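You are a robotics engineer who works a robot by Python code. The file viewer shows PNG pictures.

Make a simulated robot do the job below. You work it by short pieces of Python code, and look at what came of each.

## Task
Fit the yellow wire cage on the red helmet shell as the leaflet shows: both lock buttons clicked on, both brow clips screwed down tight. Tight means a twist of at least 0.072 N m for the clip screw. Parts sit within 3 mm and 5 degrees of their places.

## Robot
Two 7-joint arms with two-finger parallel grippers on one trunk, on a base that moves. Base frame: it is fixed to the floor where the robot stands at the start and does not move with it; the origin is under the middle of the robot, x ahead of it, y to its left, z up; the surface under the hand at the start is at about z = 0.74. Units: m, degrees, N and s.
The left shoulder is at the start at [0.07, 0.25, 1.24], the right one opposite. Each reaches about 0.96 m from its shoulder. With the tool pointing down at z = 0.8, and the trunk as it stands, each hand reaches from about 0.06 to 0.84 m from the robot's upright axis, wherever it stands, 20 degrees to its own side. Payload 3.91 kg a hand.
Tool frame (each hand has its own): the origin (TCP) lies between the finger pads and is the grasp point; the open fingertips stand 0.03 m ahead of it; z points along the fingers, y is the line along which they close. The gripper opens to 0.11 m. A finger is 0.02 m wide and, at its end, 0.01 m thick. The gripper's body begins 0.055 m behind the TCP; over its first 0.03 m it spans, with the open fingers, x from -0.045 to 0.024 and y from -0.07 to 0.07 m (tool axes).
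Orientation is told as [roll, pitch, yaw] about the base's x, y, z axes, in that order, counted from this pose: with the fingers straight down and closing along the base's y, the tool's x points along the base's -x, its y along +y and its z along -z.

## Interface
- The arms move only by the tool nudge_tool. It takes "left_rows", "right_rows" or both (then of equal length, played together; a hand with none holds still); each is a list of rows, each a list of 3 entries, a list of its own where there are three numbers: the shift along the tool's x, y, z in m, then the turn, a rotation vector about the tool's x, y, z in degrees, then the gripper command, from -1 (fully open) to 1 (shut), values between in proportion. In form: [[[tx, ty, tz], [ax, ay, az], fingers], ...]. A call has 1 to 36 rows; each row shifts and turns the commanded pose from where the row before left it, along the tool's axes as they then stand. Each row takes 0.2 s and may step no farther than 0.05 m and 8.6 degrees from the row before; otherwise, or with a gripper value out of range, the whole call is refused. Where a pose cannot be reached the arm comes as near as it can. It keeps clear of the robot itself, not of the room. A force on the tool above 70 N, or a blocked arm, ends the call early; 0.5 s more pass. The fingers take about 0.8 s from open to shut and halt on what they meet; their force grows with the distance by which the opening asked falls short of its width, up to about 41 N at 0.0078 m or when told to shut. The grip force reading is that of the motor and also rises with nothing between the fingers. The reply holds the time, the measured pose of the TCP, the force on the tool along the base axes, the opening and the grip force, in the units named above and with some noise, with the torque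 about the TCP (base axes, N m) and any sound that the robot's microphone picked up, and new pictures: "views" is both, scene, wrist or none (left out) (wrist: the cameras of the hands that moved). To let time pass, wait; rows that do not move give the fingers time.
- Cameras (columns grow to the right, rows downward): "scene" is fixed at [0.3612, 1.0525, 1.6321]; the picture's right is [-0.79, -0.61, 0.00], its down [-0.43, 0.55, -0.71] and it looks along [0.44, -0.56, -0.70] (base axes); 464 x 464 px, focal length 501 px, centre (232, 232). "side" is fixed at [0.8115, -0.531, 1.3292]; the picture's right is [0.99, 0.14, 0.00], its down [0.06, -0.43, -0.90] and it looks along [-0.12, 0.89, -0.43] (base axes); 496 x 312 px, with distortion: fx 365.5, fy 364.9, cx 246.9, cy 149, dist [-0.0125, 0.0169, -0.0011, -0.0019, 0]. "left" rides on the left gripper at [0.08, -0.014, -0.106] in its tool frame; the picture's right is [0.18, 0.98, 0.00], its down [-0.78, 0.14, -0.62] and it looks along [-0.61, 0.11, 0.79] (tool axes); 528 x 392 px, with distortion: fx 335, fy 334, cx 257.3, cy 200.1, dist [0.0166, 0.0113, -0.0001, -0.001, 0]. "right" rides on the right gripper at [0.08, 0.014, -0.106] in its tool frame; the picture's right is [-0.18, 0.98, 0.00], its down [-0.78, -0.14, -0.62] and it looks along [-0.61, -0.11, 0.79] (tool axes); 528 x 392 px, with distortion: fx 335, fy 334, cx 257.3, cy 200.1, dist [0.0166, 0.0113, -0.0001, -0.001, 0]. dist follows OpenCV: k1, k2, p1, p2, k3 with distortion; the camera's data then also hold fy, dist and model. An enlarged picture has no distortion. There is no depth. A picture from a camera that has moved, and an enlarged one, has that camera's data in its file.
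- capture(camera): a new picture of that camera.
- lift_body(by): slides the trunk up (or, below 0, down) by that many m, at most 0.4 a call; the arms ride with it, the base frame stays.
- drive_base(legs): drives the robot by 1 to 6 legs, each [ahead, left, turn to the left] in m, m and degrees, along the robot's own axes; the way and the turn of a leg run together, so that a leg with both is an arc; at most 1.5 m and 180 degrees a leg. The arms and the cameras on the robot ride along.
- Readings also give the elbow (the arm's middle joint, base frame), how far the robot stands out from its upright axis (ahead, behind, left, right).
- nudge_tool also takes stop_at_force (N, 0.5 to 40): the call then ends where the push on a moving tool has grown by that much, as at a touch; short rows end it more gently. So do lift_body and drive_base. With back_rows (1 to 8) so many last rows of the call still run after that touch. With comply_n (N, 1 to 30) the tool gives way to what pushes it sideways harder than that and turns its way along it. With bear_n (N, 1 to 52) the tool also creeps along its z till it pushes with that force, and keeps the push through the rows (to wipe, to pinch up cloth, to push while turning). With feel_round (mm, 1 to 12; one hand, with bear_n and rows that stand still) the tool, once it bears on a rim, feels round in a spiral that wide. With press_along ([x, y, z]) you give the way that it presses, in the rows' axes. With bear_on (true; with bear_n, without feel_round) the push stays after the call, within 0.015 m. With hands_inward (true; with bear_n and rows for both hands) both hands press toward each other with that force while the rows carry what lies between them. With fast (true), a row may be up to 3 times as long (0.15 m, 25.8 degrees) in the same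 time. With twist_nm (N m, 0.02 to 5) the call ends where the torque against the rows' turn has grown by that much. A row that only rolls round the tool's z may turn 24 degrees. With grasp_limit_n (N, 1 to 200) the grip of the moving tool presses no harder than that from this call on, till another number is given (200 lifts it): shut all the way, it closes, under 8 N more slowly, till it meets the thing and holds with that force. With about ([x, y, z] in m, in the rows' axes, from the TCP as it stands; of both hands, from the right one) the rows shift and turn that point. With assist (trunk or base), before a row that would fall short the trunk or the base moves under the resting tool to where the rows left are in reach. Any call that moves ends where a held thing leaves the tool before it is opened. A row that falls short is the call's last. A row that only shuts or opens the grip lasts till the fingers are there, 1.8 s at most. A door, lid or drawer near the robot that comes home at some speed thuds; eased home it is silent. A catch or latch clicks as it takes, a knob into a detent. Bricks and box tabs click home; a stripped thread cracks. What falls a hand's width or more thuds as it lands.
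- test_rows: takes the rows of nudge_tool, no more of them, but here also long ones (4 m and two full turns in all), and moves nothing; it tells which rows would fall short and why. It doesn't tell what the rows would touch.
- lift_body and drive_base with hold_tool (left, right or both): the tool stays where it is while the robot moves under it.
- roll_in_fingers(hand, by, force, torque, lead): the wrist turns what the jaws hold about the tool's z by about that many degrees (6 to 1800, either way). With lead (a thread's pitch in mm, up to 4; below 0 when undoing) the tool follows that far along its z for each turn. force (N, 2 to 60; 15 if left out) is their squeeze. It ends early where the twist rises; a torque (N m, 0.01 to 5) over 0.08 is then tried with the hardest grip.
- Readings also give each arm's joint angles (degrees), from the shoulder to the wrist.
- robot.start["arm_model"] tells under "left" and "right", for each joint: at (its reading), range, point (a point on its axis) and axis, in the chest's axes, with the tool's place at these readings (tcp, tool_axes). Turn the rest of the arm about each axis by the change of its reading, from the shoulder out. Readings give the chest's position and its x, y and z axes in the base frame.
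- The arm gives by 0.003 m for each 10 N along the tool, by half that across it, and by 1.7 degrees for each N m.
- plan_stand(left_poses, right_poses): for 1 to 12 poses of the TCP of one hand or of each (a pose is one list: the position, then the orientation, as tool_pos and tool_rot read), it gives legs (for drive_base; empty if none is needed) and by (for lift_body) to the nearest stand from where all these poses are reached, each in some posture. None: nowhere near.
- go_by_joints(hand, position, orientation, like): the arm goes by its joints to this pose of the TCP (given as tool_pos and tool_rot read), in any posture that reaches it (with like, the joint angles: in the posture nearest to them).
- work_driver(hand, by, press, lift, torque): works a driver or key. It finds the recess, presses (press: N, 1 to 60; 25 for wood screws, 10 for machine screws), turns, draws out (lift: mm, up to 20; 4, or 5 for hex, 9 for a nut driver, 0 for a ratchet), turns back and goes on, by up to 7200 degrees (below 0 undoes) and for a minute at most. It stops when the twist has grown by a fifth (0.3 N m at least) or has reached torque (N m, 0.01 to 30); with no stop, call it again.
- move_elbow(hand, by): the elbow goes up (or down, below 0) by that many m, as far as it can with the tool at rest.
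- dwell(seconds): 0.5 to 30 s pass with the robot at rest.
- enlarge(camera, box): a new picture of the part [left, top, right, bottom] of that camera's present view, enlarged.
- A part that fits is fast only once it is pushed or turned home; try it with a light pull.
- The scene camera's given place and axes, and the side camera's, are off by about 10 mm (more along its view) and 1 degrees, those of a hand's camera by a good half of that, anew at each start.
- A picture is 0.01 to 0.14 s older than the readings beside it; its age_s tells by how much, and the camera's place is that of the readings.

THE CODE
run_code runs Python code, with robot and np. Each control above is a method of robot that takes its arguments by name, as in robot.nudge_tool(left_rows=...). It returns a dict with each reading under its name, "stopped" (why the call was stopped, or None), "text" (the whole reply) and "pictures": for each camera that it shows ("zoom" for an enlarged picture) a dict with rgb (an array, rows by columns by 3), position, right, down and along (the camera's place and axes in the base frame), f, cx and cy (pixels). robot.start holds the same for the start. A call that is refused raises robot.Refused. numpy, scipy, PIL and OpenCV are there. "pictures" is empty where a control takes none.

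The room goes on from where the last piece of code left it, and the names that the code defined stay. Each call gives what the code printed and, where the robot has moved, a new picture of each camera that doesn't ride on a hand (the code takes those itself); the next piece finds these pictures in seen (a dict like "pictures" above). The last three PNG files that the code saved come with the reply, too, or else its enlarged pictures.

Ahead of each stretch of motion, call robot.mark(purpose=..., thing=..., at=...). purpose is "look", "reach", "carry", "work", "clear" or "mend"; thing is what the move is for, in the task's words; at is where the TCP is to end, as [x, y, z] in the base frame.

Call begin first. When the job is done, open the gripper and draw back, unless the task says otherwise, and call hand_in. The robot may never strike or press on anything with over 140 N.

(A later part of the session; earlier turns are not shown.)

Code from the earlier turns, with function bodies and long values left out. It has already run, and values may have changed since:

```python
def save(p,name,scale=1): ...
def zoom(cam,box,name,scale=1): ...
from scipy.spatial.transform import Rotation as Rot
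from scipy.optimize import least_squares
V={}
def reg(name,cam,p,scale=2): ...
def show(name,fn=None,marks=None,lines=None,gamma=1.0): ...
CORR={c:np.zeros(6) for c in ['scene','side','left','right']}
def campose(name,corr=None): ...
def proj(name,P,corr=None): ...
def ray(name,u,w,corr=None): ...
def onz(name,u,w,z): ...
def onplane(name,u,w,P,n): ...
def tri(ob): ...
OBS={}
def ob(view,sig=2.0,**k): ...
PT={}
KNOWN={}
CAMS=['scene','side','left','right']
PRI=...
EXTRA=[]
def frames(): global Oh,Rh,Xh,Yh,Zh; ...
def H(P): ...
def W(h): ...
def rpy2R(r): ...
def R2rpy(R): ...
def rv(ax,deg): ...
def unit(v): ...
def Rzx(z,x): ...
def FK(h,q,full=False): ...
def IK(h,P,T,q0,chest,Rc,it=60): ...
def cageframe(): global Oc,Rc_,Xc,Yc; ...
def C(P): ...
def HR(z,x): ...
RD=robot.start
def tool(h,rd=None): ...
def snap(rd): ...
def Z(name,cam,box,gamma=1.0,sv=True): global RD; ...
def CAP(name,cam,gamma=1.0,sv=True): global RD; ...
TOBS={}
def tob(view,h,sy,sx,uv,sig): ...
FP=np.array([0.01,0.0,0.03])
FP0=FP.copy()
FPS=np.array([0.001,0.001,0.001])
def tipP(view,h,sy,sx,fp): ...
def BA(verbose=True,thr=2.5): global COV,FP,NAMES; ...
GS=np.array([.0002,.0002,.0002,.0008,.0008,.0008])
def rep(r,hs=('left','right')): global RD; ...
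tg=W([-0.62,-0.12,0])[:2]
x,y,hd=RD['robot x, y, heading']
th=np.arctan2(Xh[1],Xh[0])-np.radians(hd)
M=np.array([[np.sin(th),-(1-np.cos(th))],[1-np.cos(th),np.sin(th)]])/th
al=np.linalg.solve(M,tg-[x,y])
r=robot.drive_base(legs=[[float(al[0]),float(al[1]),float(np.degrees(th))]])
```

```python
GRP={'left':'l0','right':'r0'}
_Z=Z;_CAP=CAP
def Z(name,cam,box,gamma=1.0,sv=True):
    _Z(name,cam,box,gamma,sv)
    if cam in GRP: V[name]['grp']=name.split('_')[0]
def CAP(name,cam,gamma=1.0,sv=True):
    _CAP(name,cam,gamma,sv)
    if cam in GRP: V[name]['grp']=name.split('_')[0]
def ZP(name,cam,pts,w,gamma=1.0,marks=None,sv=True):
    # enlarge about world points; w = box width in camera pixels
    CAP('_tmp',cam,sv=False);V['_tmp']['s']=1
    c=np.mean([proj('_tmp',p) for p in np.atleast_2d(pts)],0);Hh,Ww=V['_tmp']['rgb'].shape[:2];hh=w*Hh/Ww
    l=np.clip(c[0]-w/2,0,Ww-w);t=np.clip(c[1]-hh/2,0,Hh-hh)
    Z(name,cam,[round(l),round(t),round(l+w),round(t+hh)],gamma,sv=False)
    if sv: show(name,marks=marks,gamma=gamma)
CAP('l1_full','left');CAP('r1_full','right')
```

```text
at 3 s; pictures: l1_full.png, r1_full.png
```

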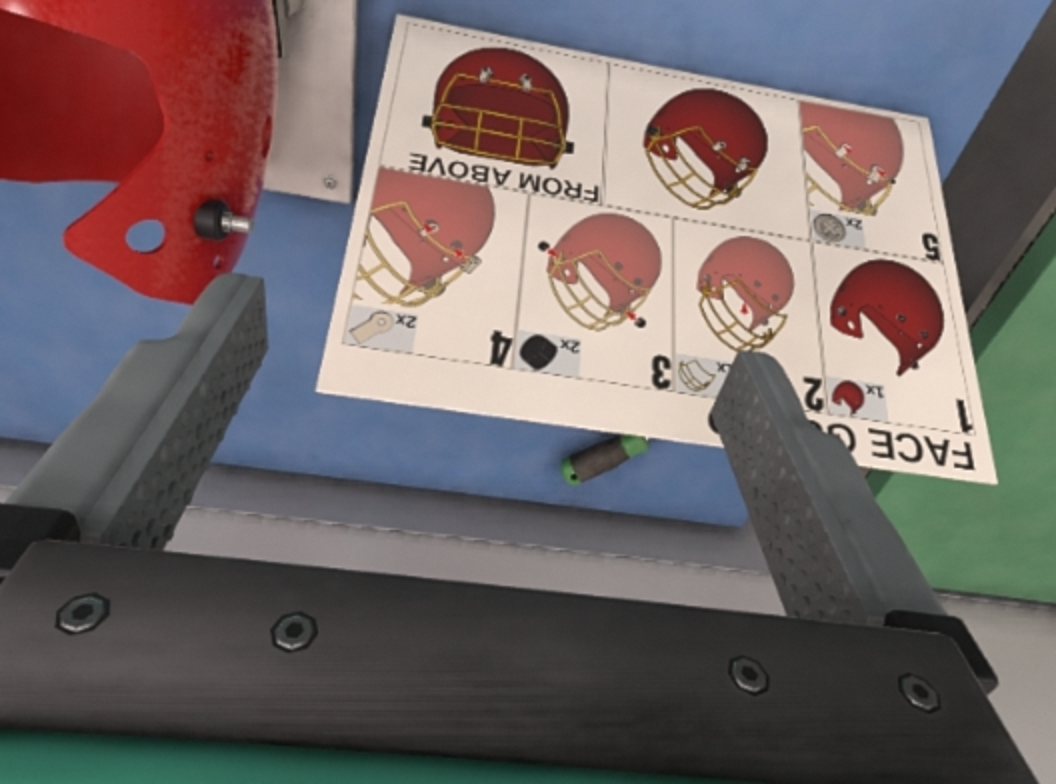

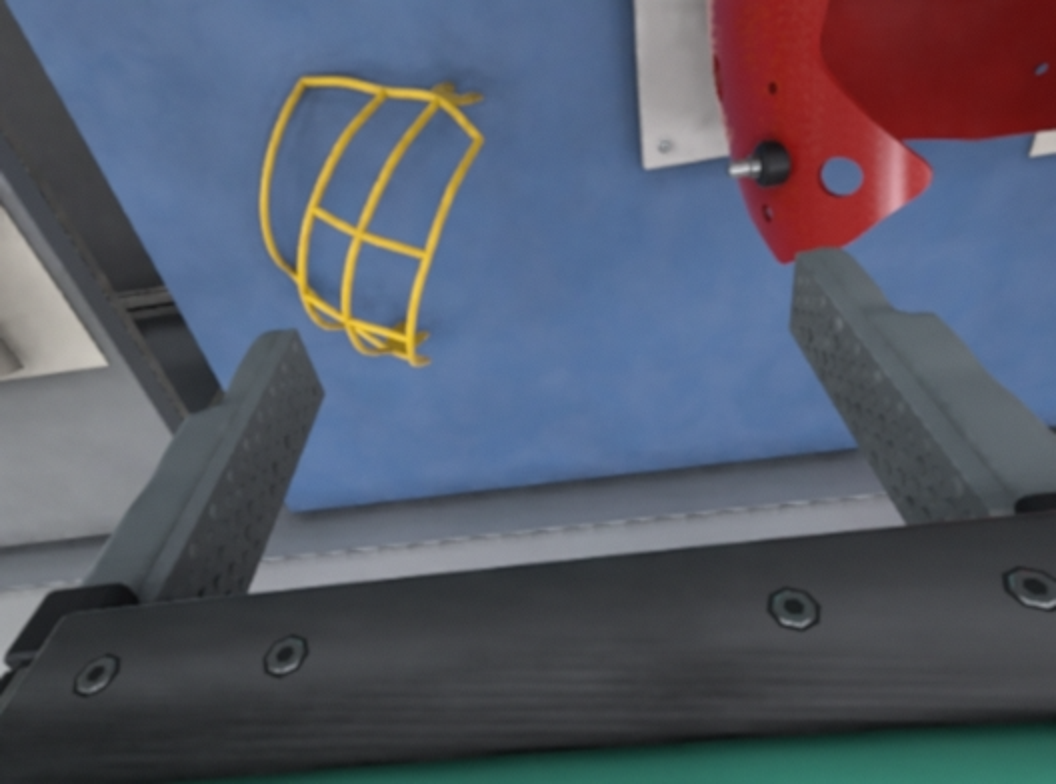

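```python
Z('l1_st','left',[88,70,184,141]);Z('r1_st','right',[315,35,435,124]);Z('r1_cage','right',[80,30,290,186])
for v,ns in [('l1_st',['stL']),('r1_st',['stR']),('r1_cage',['cL0','cL1','cL2','cL3','vL1','vL2','vL3','vR2','vR3'])]:
    for n in ns: print(v,n,proj(v,PT[n]))
```

```text
l1_st stL [441.0367 489.2685]
r1_st stR [437.2074 443.7259]
r1_cage cL0 [359.6633  57.5773]
r1_cage cL1 [565.1214  82.6257]
r1_cage cL2 [696.6216 101.8107]
r1_cage cL3 [799.0781 200.0177]
r1_cage vL1 [382.535  375.5885]
r1_cage vL2 [498.993  438.2167]
r1_cage vL3 [669.0668 494.3808]
r1_cage vR2 [470.3625 657.163 ]
r1_cage vR3 [623.8389 703.2005]
at 3 s; pictures: l1_st.png, r1_st.png, r1_cage.png
```

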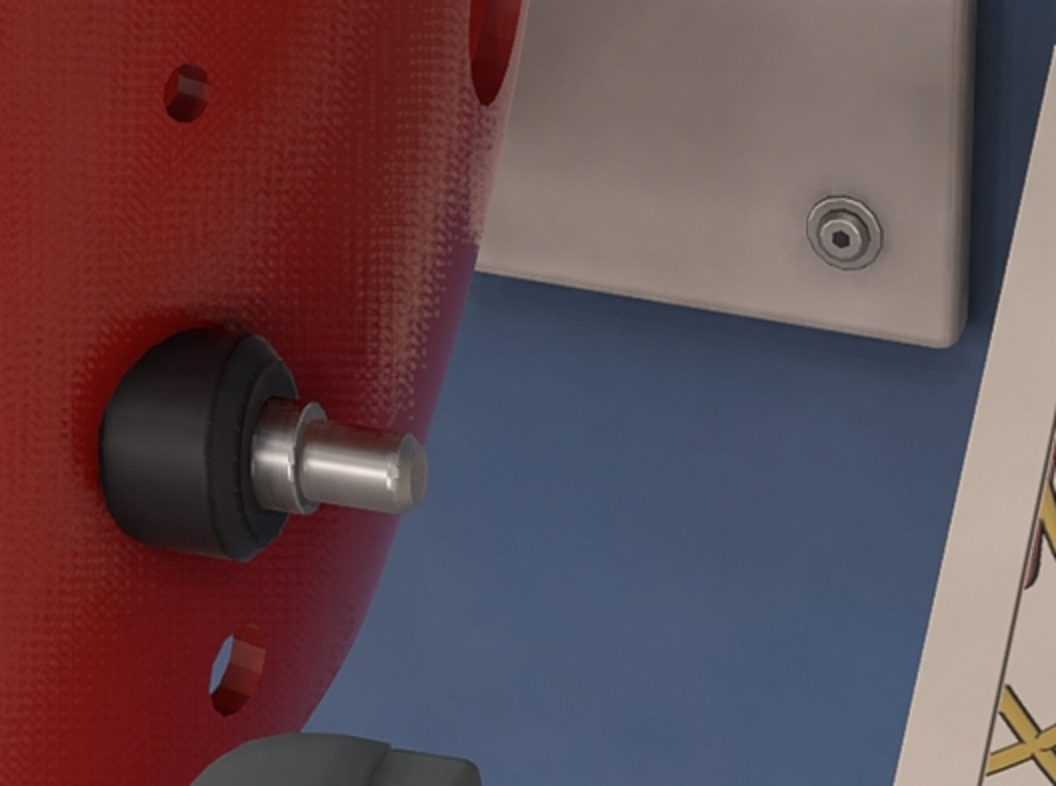

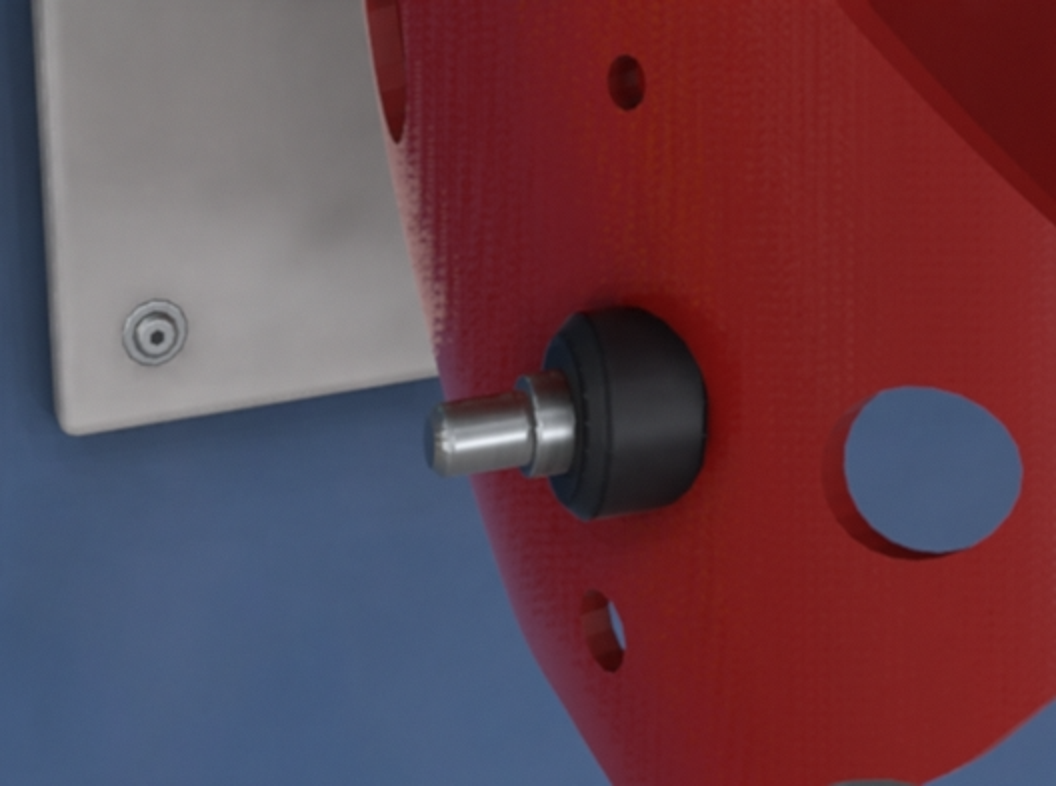

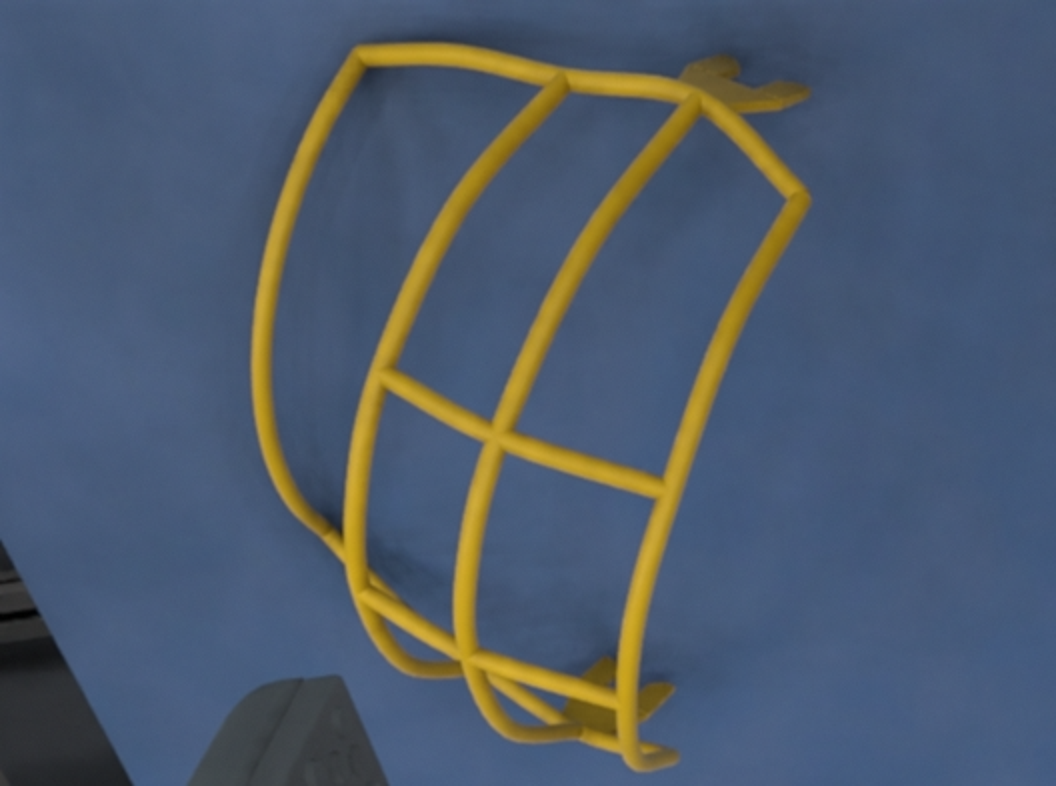

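```python
Z('l1_a','left',[195,12,305,94]);Z('l1_b','left',[305,35,405,110]);Z('l1_c','left',[250,95,345,166])
```

```text
at 3 s; pictures: l1_a.png, l1_b.png, l1_c.png
```

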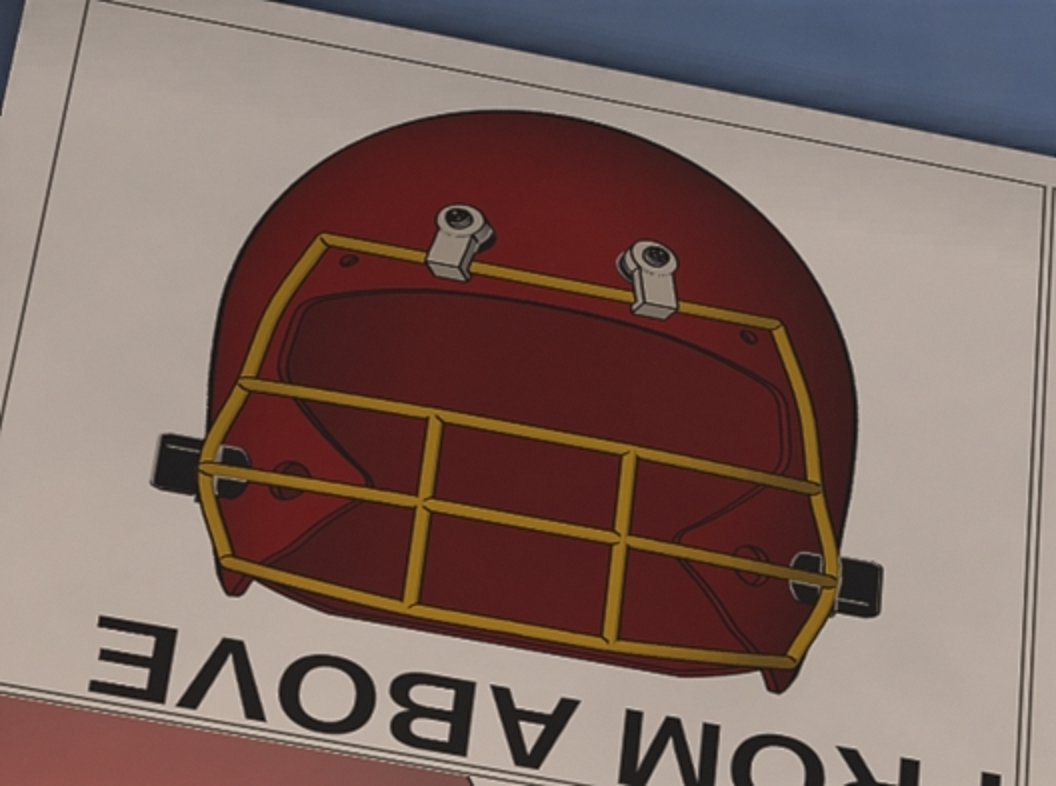

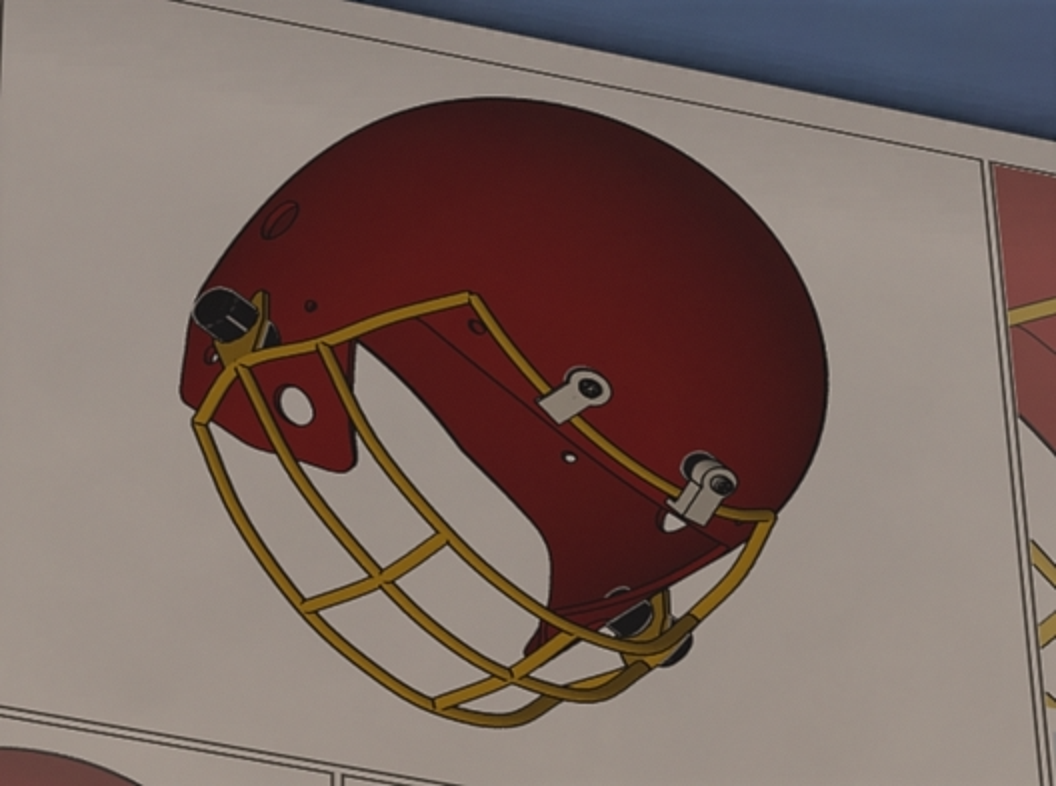

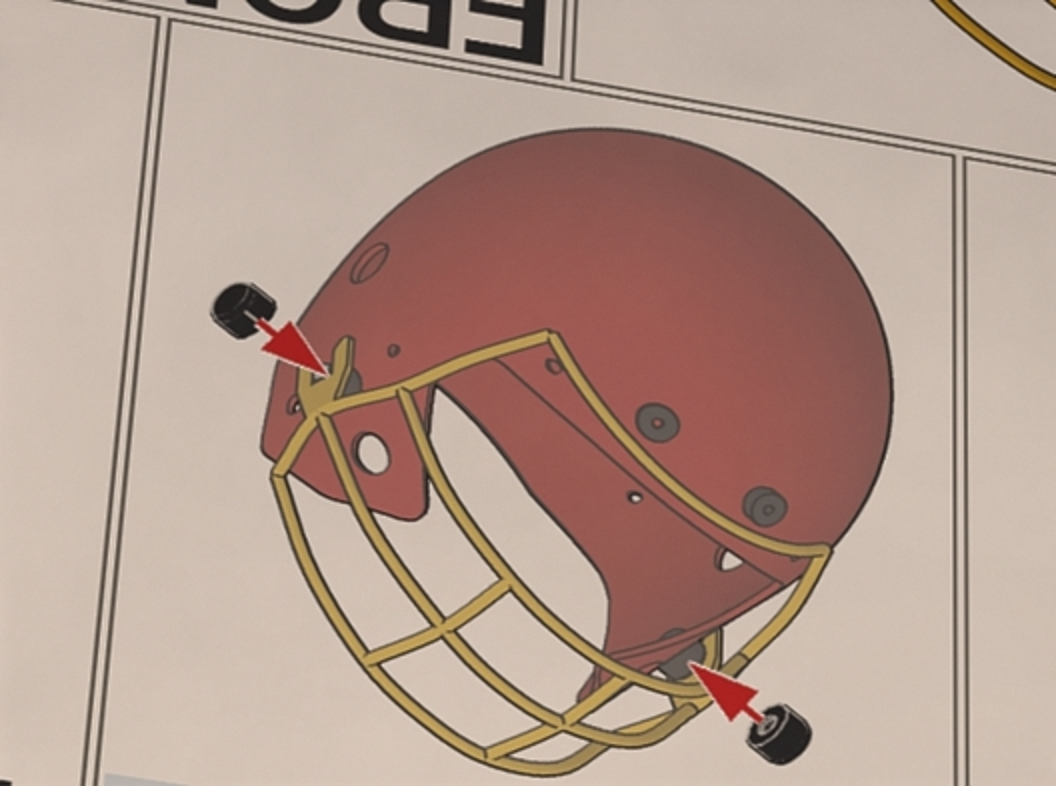

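```python
ob('l1_st',2.5,stL=(419,476),ps4=(841,239),eL=(186,93));ob('r1_st',2.5,stR=(429,440),ps3=(157,338),eR=(626,82))
ob('sd_shell',ps3=(635,602),ps4=(686,403));ob('sc_stL',4,eL=(693,650));ob('sd_posts',eR=(447,518));ob('l0_shell',eR=(168,335))
ob('r1_cage',3,cL0=(358,57),cL1=(562,80),cL2=(694,97),cL3=(798,197),vL1=(383,373),vL2=(497,437),vL3=(668,493),vR1=(359,592),vR2=(467,658),vR3=(626,702))
for n in ['l1_full']: pass
V['l1_full']['grp']='l1'
GS=np.array([.0005,.0005,.0005,.0015,.0015,.0015])
BA(['stL','stR','poL','poR','b1','b2','vL2','vR2','fLb','ps1','ps2','ps3','ps4']);frames();cageframe()
print(np.degrees(np.arctan2(Xh[1],Xh[0])),Oh)
for n in ['stL','stR','poL','poR','hL','hR','eL','eR','ps1','ps2','ps3','ps4']: print(n,H(PT[n]))
for n in ['cL0','cR0','cL1','cR1','cL2','cR2','cL3','cR3','vL1','vR1','vL2','vR2','vL3','vR3','fLb']: print(n,C(PT[n]))
```

```text
rms 0.5211482269112101 FP [ 9.6658  0.5073 29.7493]
scene [ 9.28 -3.79  2.14] [ 0.3   0.87 -0.6 ] sd [1.7 1.8 2. ]
side [ 4.51  3.2  -0.76] [ 0.36 -0.   -0.66] sd [1.3 1.3 1.7]
left [ 2.62 -7.68 -4.59] [ 0.08  0.09 -0.26] sd [0.4 0.8 1.1]
right [-4.6  -2.81  2.02] [-0.35  0.09  0.58] sd [0.4 0.8 1.1]
 grp l0 [0.03 0.12 0.12] [ 0.003  0.034 -0.021]
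 grp l1 [0.2  0.17 0.14] [ 0.033 -0.05   0.001]
 grp r0 [ 0.1  -0.08  0.03] [-0.016 -0.011 -0.019]
 grp r1 [ 0.01 -0.07 -0.16] [-0.01   0.003  0.021]
b1 [0.6077 0.1313 0.7625] sd mm [1.3 0.9 1.4]
b2 [0.6213 0.1781 0.7623] sd mm [1.3 0.9 1.4]
fLb [0.7801 0.0987 0.741 ] sd mm [1.7 1.3 2.1]
poL [0.7209 0.4209 1.0134] sd mm [0.6 0.6 1.3]
poR [0.7086 0.3539 1.0137] sd mm [0.6 0.5 1.2]
ps1 [0.6422 0.2805 0.7545] sd mm [1.4 0.9 1.6]
ps2 [0.6835 0.5127 0.7548] sd mm [1.5 1.1 1.9]
ps3 [0.8747 0.24   0.7546] sd mm [1.6 1.2 2.3]
ps4 [0.9158 0.4719 0.7555] sd mm [1.6 1.2 2.4]
stL [0.8651 0.4829 0.9594] sd mm [0.9 0.8 1.7]
stR [0.8227 0.2467 0.96  ] sd mm [0.8 0.6 1.4]
vL2 [0.8206 0.0279 0.8719] sd mm [1.2 0.9 1.7]
vR2 [ 0.8771 -0.0114  0.8718] sd mm [1.3 1.  1.8]
-10.162380994046684 [0.8439 0.3648 0.9597]
stL [-0.      0.12   -0.0003]
stR [ 0.     -0.12    0.0003]
poL [-0.131   0.0335  0.0537]
poR [-0.1312 -0.0346  0.054 ]
hL [-0.1039  0.0711  0.028 ]
hR [-0.1039 -0.0719  0.0285]
eL [-0.0333  0.0997 -0.0037]
eR [-0.0331 -0.1    -0.0033]
ps1 [-0.1836 -0.1186 -0.2053]
ps2 [-0.184   0.1173 -0.2049]
ps3 [ 0.0524 -0.1175 -0.2052]
ps4 [ 0.0519  0.1181 -0.2043]
cL0 [-0.1018  0.0811 -0.0463]
cR0 [-0.1015 -0.0801 -0.0467]
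cL1 [-0.0375  0.0997 -0.0125]
cR1 [-0.0378 -0.0991 -0.0127]
cL2 [-0.0001  0.1081  0.0003]
cR2 [ 0.0001 -0.1081 -0.0003]
cL3 [0.0332 0.0955 0.0193]
cR3 [ 0.033  -0.0963  0.0198]
vL1 [-0.0644  0.0346  0.0623]
vR1 [-0.0649 -0.0342  0.0618]
vL2 [-0.0297  0.0343  0.0815]
vR2 [-0.0296 -0.0345  0.0814]
vL3 [0.0163 0.034  0.0886]
vR3 [ 0.0161 -0.0336  0.0877]
fLb [ 0.0052  0.1081 -0.0494]
at 3 s; pictures: none, as the robot has not moved
```

```python
from scipy.interpolate import PchipInterpolator, CubicSpline
from scipy.spatial.transform import RotationSpline
def g2c(gap): return float(np.clip(1-2*gap/0.11,-1,1))
GC={'left':-1.0,'right':-1.0}
def mkrows(P0,R0,poses,gs):
    rows=[];P,R=P0,R0
    for (Pn,Rn),g in zip(poses,gs):
        rows.append([[float(x) for x in R.T@(Pn-P)],[float(x) for x in np.degrees(Rot.from_matrix(R.T@Rn).as_rotvec())],float(g)]);P,R=Pn,Rn
    return rows
def path(h,wps,g=None,v=0.04,w=7.5,n=None,start=None,gspan=(0,1),ease=True):
    P0,R0=start or tool(h);Ps=[P0]+[np.array(p,float) for p,_ in wps];Rs=[R0]+[R for _,R in wps]
    rvs=[Rot.from_matrix(Rs[i].T@Rs[i+1]).as_rotvec() for i in range(len(wps))]
    c=[max(np.linalg.norm(Ps[i+1]-Ps[i])/v,np.degrees(np.linalg.norm(rvs[i]))/w,1e-3) for i in range(len(wps))];s=np.r_[0,np.cumsum(c)]
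    fp=PchipInterpolator(s,np.array(Ps))
    def at(t):
        i=min(np.searchsorted(s,t,side='right')-1,len(wps)-1);return fp(t),Rs[i]@Rot.from_rotvec(rvs[i]*(t-s[i])/c[i]).as_matrix()
    N=n or int(np.ceil(s[-1]))+(2 if ease and s[-1]>2 else 0)
    while True:
        wt=np.ones(N)
        if ease and N>=5: wt[0]=wt[-1]=0.35;wt[1]=wt[-2]=0.7
        ts=np.cumsum(wt)/wt.sum();poses=[at(t*s[-1]) for t in ts]
        g0=GC[h];g1=g0 if g is None else g
        gs=[g0+(g1-g0)*np.clip((t-gspan[0])/(gspan[1]-gspan[0]),0,1) for t in ts]
        rows=mkrows(P0,R0,poses,gs)
        if max(np.linalg.norm(r[0]) for r in rows)<0.0495 and max(np.linalg.norm(r[1]) for r in rows)<8.55: break
        N+=1
    return rows
def still(h,n=1,g=None): return [[[0,0,0],[0,0,0],GC[h] if g is None else g] for _ in range(n)]
def run(h,rows,test=False,**k):
    if test:
        t=robot.test_rows(**{h+'_rows':rows});print(len(rows),'rows; test:',t['text']);return t
    r=robot.nudge_tool(**{h+'_rows':rows},**k);GC[h]=rows[-1][2];rep(r,(h,));return r
th=np.radians(20);Rcf=Rc_@rv([0,1,0],-20)   # cage axes as they are to stand on the shell
print('check',Rcf.T@(PT['vL2']-Oc),Rcf.T@(PT['vL1']-Oc),Rcf.T@(PT['cL1']-Oc),Rcf.T@(PT['cL0']-Oc))
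Pg=Oc+Rcf@[-0.0198,0,0.088];Rg=Rzx(-Rcf[:,2],Rcf[:,0]);print(Pg,R2rpy(Rg))
rows=path('right',[(Pg-Rg[:,2]*0.085,Rg),(Pg,Rg)],g=g2c(0.096),v=0.03,gspan=(0,0.6))
run('right',rows,test=True)
```

```text
check [-0.0001  0.0343  0.0868] [-0.0392  0.0346  0.0805] [-0.0395  0.0997  0.0011] [-0.1115  0.0811 -0.0087]
[ 0.8379 -0.0073  0.8663] [   0.       20.     -124.9011]
21 rows; test: every row is in reach
at 3 s; pictures: scene, side
```

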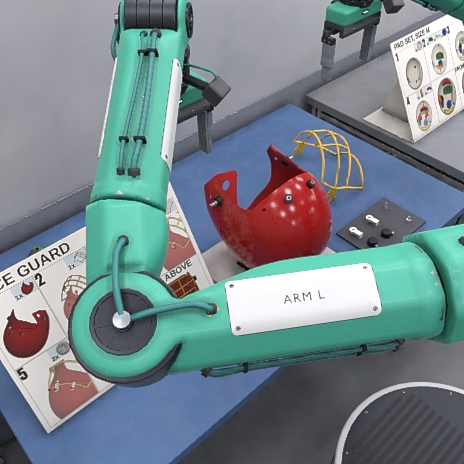

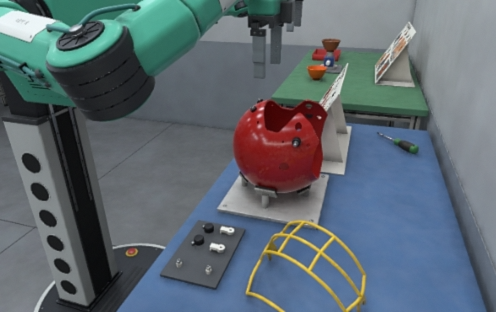

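```python
robot.mark(purpose='reach',thing='yellow wire cage',at=list(Pg))
Pp=Pg-Rg[:,2]*0.045
rows=path('right',[(Pg-Rg[:,2]*0.10,Rg),(Pp,Rg)],g=g2c(0.096),v=0.03,gspan=(0,0.6))
r=run('right',rows);p,R=tool('right');print('err',(p-Pp)*1000,np.degrees(Rot.from_matrix(R@Rg.T).as_rotvec()))
CAP('r2_full','right',sv=False);show('r2_full',marks={n:PT[n] for n in PT if n[0] in 'cv' and n[:4]!='clip'})
ZP('sd2','side',[Pg,Pp],120)
```

```text
t 8.1 stopped None
right H [ 0.0521 -0.3834 -0.052 ] rot [0.0, 20.0, -124.9] F_H [-0.0176  0.0984 -0.1   ] M_H [0.0197 0.0035 0.01  ] gap 0.0955 grip 0.2 q [69.3, 48.4, -81.2, 86.1, -93.1, 64.6, -30.7]
  > right joints allow a turn about the tool's z of: [200.0, -140.0]
err [-1.572  -1.7886 -0.9048] [ 0.     -0.      0.0011]
at 8 s; pictures: scene, side, r2_full.png, sd2.png
```

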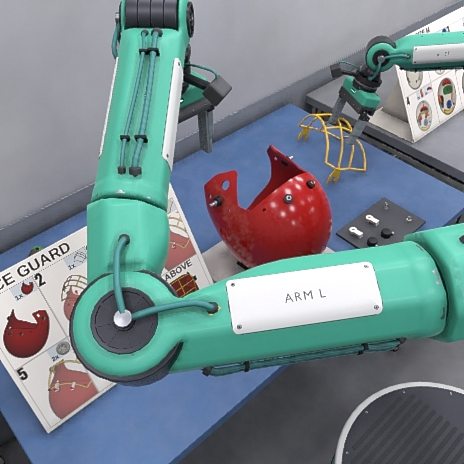

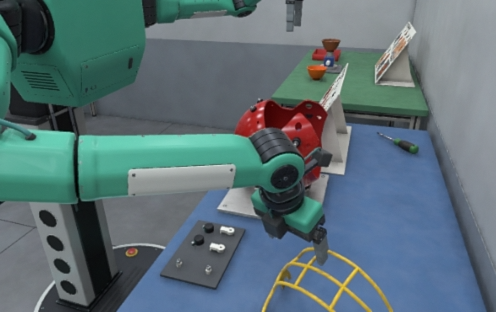

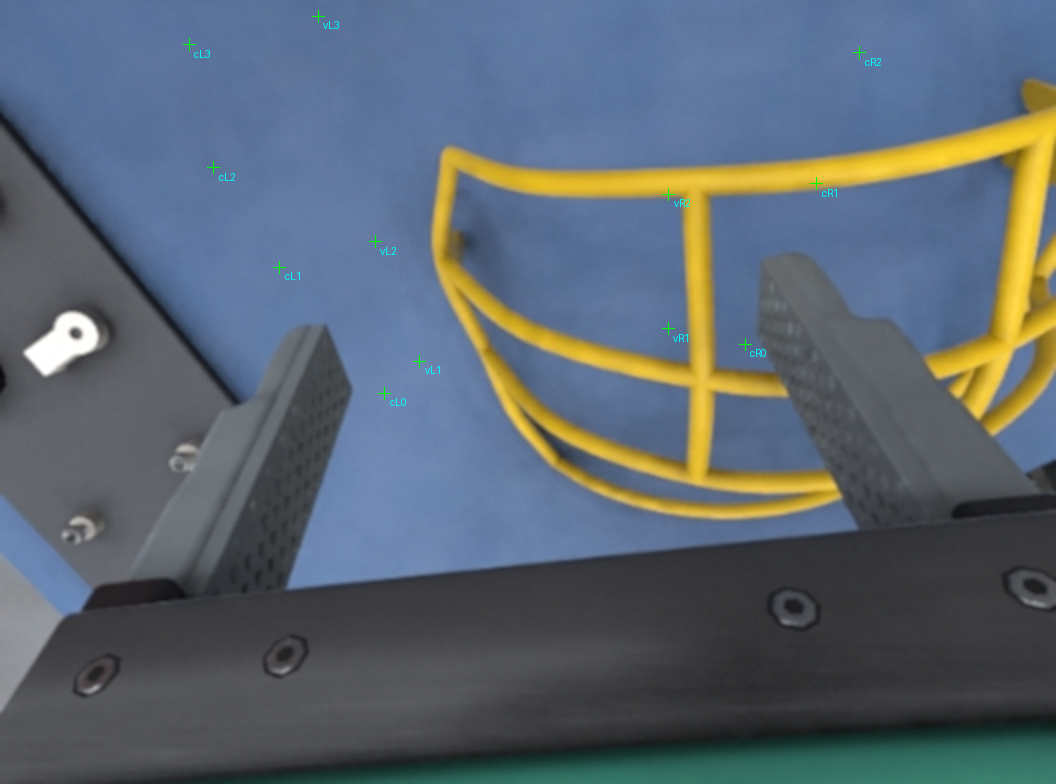

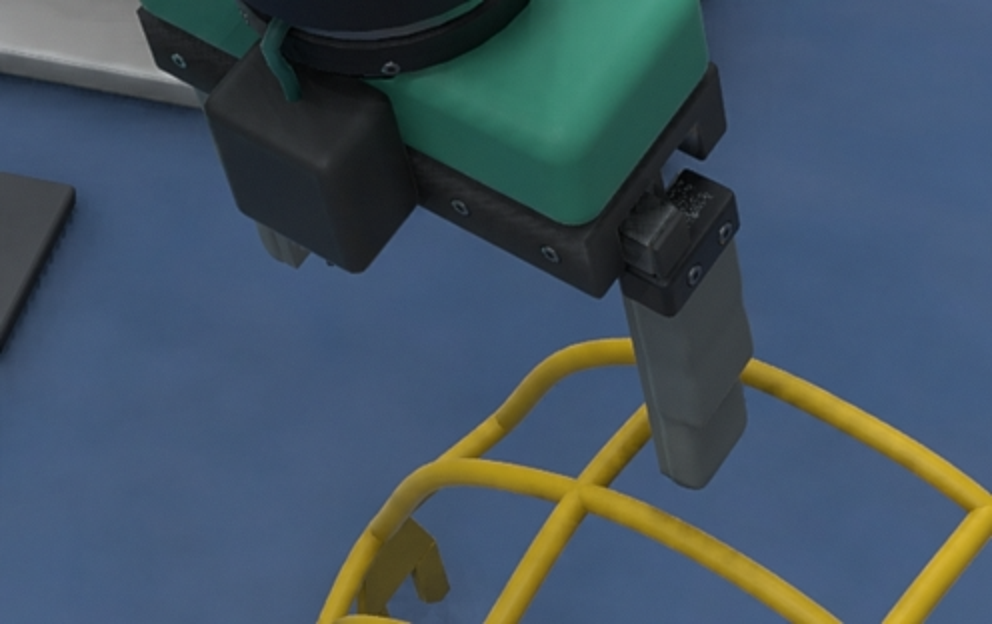

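```python
print(r['text'])
Z('sc2_cage','scene',[285,95,385,195]);Z('sd2_cage','side',[250,215,404,312]);
Z('sc2_all','scene',[195,95,430,290],sv=False);show('sc2_all',marks={n:PT[n] for n in ['stL','stR','poL','poR','b1','b2','clip1','clip2','scrA','scrB','cL0','cL3','cR3','cR0']})
# fingertip heights along the path that was run
P,R=V['r1_st']['hands']['right'][:2]
for rw in rows:
    P=P+R@rw[0];R=R@Rot.from_rotvec(np.radians(rw[1])).as_matrix();print(C(P+R@[0,0.05,0.03]),C(P+R@[0,-0.05,0.03]))
```

```text
clock: 8.1
left_tool_pos: [0.8042, 0.6214, 1.2008]
left_tool_rot: [-0.1, 0.1, -10.0]
left_force: [-0.5, 0.1, 0.1]
left_ft_torque: [0.02, 0.03, -0.01]
left_finger_gap: 0.1101
left_grip_force: 0.1
left_joint angles: [85.6, 60.2, -60.4, 106.4, 95.4, -115.2, 46.8]
left_elbow: [0.5976, 0.8907, 1.236]
right_tool_pos: [0.8275, -0.0217, 0.9077]
right_tool_rot: [0.0, 20.0, -124.9]
right_force: [0.0, 0.1, -0.1]
right_ft_torque: [0.02, 0.0, 0.01]
right_finger_gap: 0.0955
right_grip_force: 0.2
right_joint angles: [69.3, 48.4, -81.2, 86.1, -93.1, 64.6, -30.7]
right_elbow: [0.4561, -0.2267, 1.1441]
right joints allow a turn about the tool's z of: [200.0, -140.0]
trunk travel left (down, up): [-0.675, 0.265]
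robot x, y, heading: [0.2164, 0.3593, -10.2]
stands out: [0.728, 0.29, 0.672, 0.613]
chest position: [0.2224, 0.3601, 1.2386]
chest axes: [[0.9847, -0.174, -0.0039], [0.174, 0.9847, -0.0002], [0.0039, -0.0005, 1.0]]
[0.0902 0.1741 0.3642] [-0.0022  0.136   0.3636]
[0.0761 0.1579 0.3623] [-0.0193  0.128   0.3603]
[0.0574 0.1358 0.3579] [-0.0408  0.1178  0.354 ]
[0.0405 0.1147 0.3515] [-0.0592  0.1089  0.346 ]
[0.0252 0.0948 0.3432] [-0.0744  0.1013  0.3364]
[0.0113 0.0759 0.3333] [-0.0866  0.0948  0.3253]
[-0.0012  0.0583  0.3217] [-0.096   0.0891  0.313 ]
[-0.0126  0.0419  0.3086] [-0.1027  0.0842  0.2994]
[-0.0228  0.0266  0.2942] [-0.1069  0.0798  0.2848]
[-0.0319  0.0127  0.2785] [-0.1088  0.0759  0.2692]
[-0.0401 -0.      0.2617] [-0.1086  0.0724  0.2528]
[-0.0474 -0.0114  0.2438] [-0.1064  0.0689  0.2357]
[-0.0539 -0.0216  0.2252] [-0.1025  0.0655  0.2181]
[-0.0595 -0.0304  0.2057] [-0.097   0.0621  0.2   ]
[-0.0645 -0.038   0.1857] [-0.0903  0.0585  0.1816]
[-0.0687 -0.0443  0.1652] [-0.0825  0.0547  0.1629]
[-0.0722 -0.0494  0.1444] [-0.0738  0.0506  0.1442]
[-0.0664 -0.0512  0.1204] [-0.0664  0.0488  0.1204]
[-0.0581 -0.0504  0.1001] [-0.0581  0.0496  0.1001]
[-0.0538 -0.05    0.09  ] [-0.0538  0.05    0.09  ]
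at 8 s; pictures: sc2_cage.png, sd2_cage.png, sc2_all.png
```

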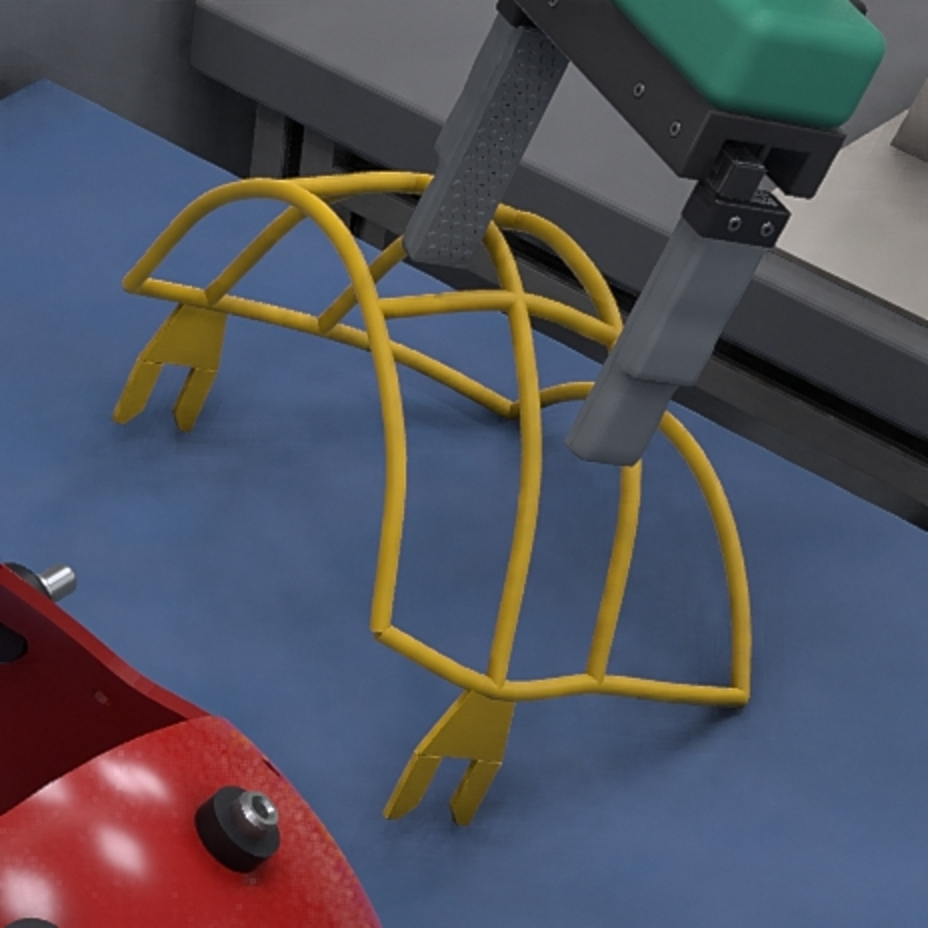

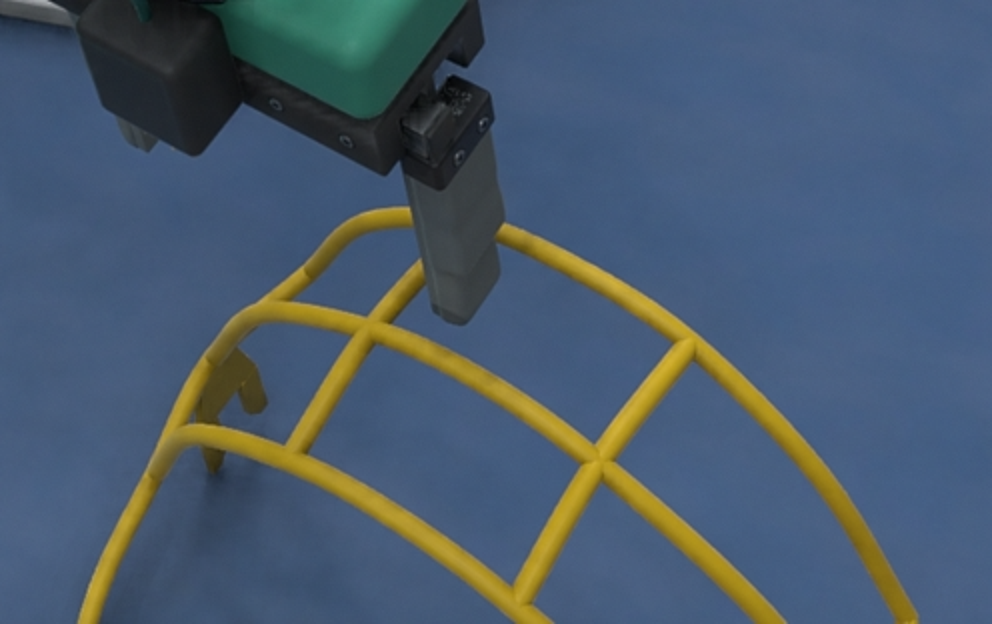

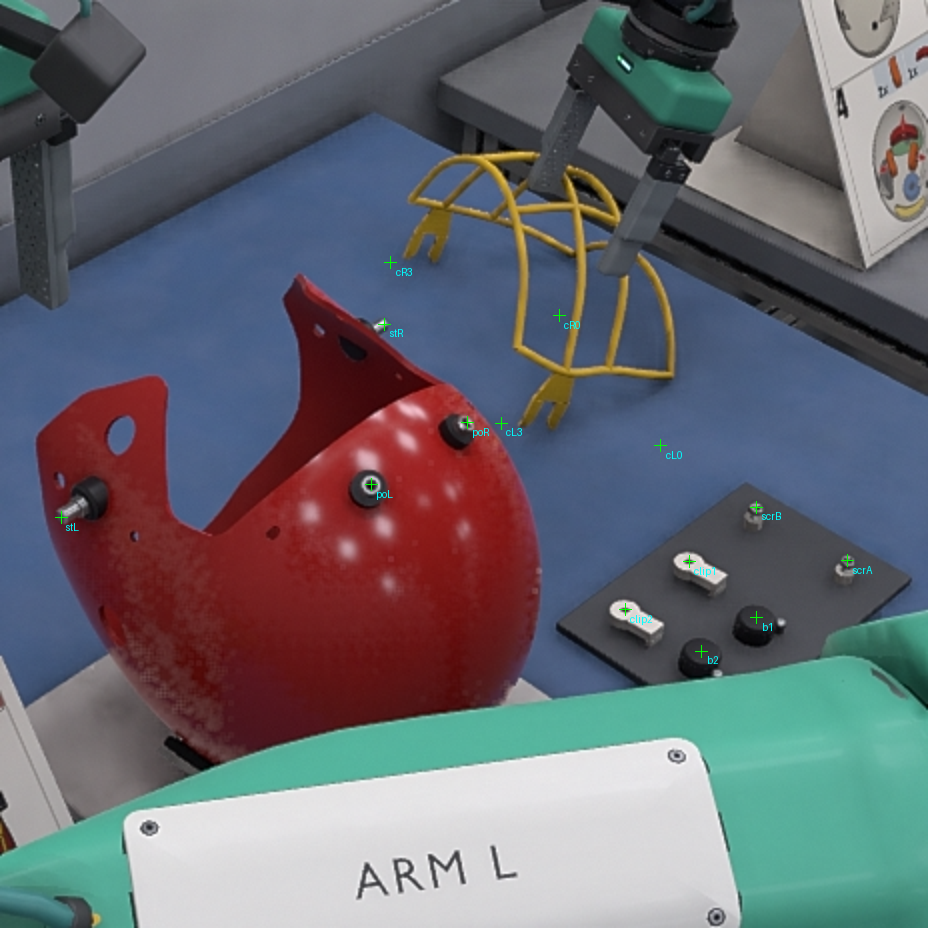

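```python
Z('r2_cage','right',[205,40,528,280]);Z('r2_tray','right',[0,140,190,281])
for n in ['clip1','scrA','scrB']: print(n,proj('r2_tray',PT[n]))
```

```text
clip1 [192.5877 155.2857]
scrA [178.7736 717.1055]
scrB [472.087  517.1408]
at 8 s; pictures: r2_cage.png, r2_tray.png
```

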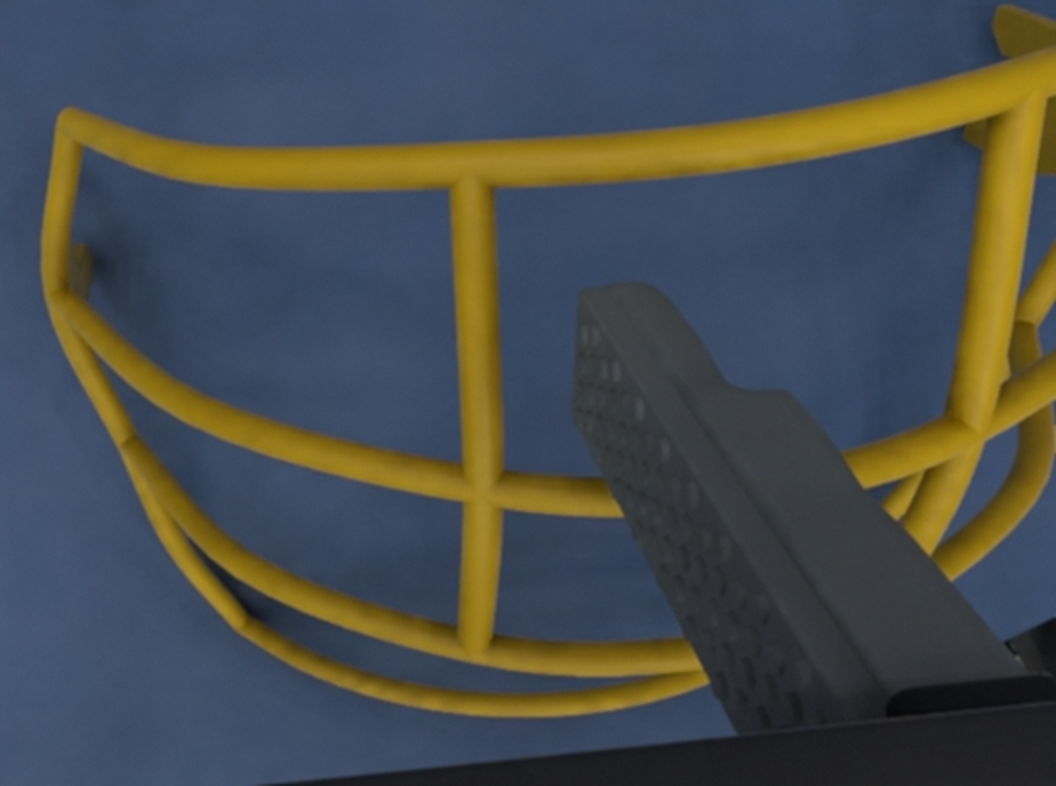

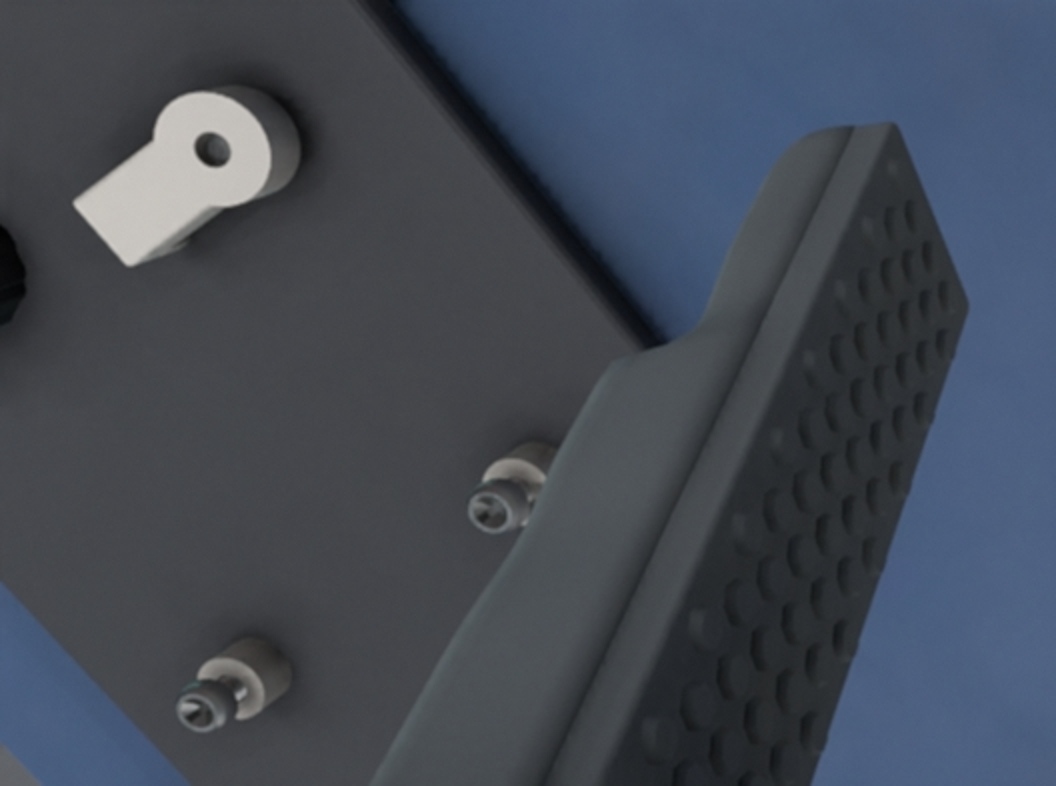

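```python
ob('sc2_cage',4,ncL0=(741,696),ncL1=(596,682),ncL2=(497,688),ncL3=(381,630),ncR0=(512,410),ncR1=(324,326),ncR2=(211,298),ncR3=(130,284),nvL1=(618,338),nvL2=(517,300),nvL3=(375,309))
ob('sd2_cage',4,nvL1=(294,455),nvL2=(371,326),nvR1=(522,601),nvR2=(599,461),nvR3=(691,345),ncL3=(310,274),ncL2=(215,360),ncL1=(155,478))
ob('r2_cage',4,ncL3=(71,122),ncL2=(57,296),ncL1=(131,447),ncL0=(242,622),nvL3=(471,166),nvL2=(483,489),nvL1=(475,648),nvR3=(1022,84),nvR2=(969,431))
ob('r2_tray',2,clip1=(212,149),scrA=(197,711),scrB=(490,511))
tob('sc2_cage','right',1,1,(406,257),3)
tob('r2_tray','right',-1,1,(894,121),4);tob('r2_tray','right',-1,-1,(971,305),4)
BA(['stL','stR','poL','poR','b1','b2','clip1','scrA','nvL2','nvR2']);frames();cageframe()
CM={n:Rcf.T@(PT[n]-Oc) for n in ['cL0','cR0','cL1','cR1','cL2','cR2','cL3','cR3','vL1','vR1','vL2','vR2','vL3','vR3']}
Rcf=Rc_@rv([0,1,0],-20);CM={n:Rcf.T@(PT[n]-Oc) for n in CM}
for k in ['c%s0','c%s1','c%s2','c%s3','v%s1','v%s2','v%s3']:
    m=(CM[k%'L']+CM[k%'R']*[1,-1,1])/2;CM[k%'L']=m;CM[k%'R']=m*[1,-1,1];print(k,m)
def fitpose(model,obs,R0,t0,sig=3):
    def res(x):
        R=Rot.from_rotvec(x[3:]).as_matrix()@R0;return np.concatenate([(proj(v,t0+x[:3]+R@model[n])-uv)/sig for v,n,uv in obs])
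    s=least_squares(res,np.zeros(6),x_scale=0.001,loss='soft_l1');print('fit rms px',np.sqrt(np.mean(res(s.x)**2))*sig)
    return t0+s.x[:3],Rot.from_rotvec(s.x[3:]).as_matrix()@R0
obs=[(v,n[1:],np.array(OBS[(v,n)][:2])) for (v,n) in OBS if n[0]=='n']
Oc2,Rcf2=fitpose(CM,obs,Rcf,Oc);print(Oc2-Oc,np.degrees(Rot.from_matrix(Rcf2@Rcf.T).as_rotvec()))
Pg=Oc2+Rcf2@[-0.0198,0,0.088];Rg=Rzx(-Rcf2[:,2],Rcf2[:,0]);print(Pg,R2rpy(Rg),H(Pg))
p,R=tool('right')
for sy in(-1,1): print('tip in cage axes',Rcf2.T@(p+R@[0,sy*0.048,0.03]-Oc2))
```

```text
rms 0.7033903990634741 FP [ 9.6801  0.3965 29.8888]
  big ('sc2_cage', 'right', 1, 1) [14.0506  6.0088]
  big ('r2_tray', 'right', -1, 1) [-11.4704  19.0923]
  big ('r2_tray', 'right', -1, -1) [-14.6395  17.2365]
scene [ 9.3  -3.1   1.43] [ 0.28  0.88 -0.56] sd [1.2 1.4 1.7]
side [ 5.5   3.17 -2.71] [ 0.41  0.04 -0.65] sd [1.1 1.1 1.2]
left [ 2.67 -7.76 -4.2 ] [ 0.06  0.11 -0.23] sd [0.4 0.8 1. ]
right [-4.55 -2.92  2.02] [-0.28  0.16  0.63] sd [0.4 0.7 1. ]
 grp l0 [0.01 0.16 0.03] [-0.005  0.048 -0.007]
 grp l1 [0.3  0.21 0.19] [ 0.046 -0.075 -0.001]
 grp r0 [ 0.   -0.08 -0.02] [-0.029  0.001 -0.014]
 grp r1 [ 0.11 -0.03 -0.05] [-0.004 -0.025  0.007]
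 grp r2 [-0.52  0.36  0.12] [ 0.036  0.07  -0.008]
b1 [0.608  0.1306 0.7615] sd mm [0.7 0.7 1.3]
b2 [0.6217 0.1774 0.7613] sd mm [0.7 0.7 1.3]
clip1 [0.666  0.1065 0.7586] sd mm [0.7 0.6 1.3]
nvL2 [ 0.8539 -0.0501  0.8715] sd mm [0.8 0.9 1.6]
nvR2 [ 0.9097 -0.0898  0.8715] sd mm [0.8 0.9 1.5]
poL [0.7212 0.4208 1.0128] sd mm [0.5 0.5 1.1]
poR [0.7089 0.3538 1.0131] sd mm [0.4 0.4 1.1]
scrA [0.5842 0.05   0.7632] sd mm [0.7 0.6 1.3]
stL [0.8656 0.4829 0.9586] sd mm [0.7 0.7 1.4]
stR [0.8233 0.2465 0.9594] sd mm [0.5 0.5 1.2]
c%s0 [-0.1116  0.0808 -0.009 ]
c%s1 [-0.0398  0.0996  0.001 ]
c%s2 [-0.      0.1083 -0.    ]
c%s3 [0.0379 0.0961 0.007 ]
v%s1 [-0.0395  0.0345  0.0806]
v%s2 [0.     0.0345 0.0869]
v%s3 [0.0455 0.0339 0.0774]
fit rms px 2.4996965476478343
[ 0.0329 -0.0779 -0.0001] [-0.1499  0.148  -0.5606]
[ 0.8715 -0.0855  0.8655] [  -0.0368   19.7922 -125.4445] [ 0.1059 -0.4384 -0.0935]
tip in cage axes [0.0191 0.121  0.0888]
tip in cage axes [0.0199 0.025  0.0886]
at 8 s; pictures: none, as the robot has not moved
```

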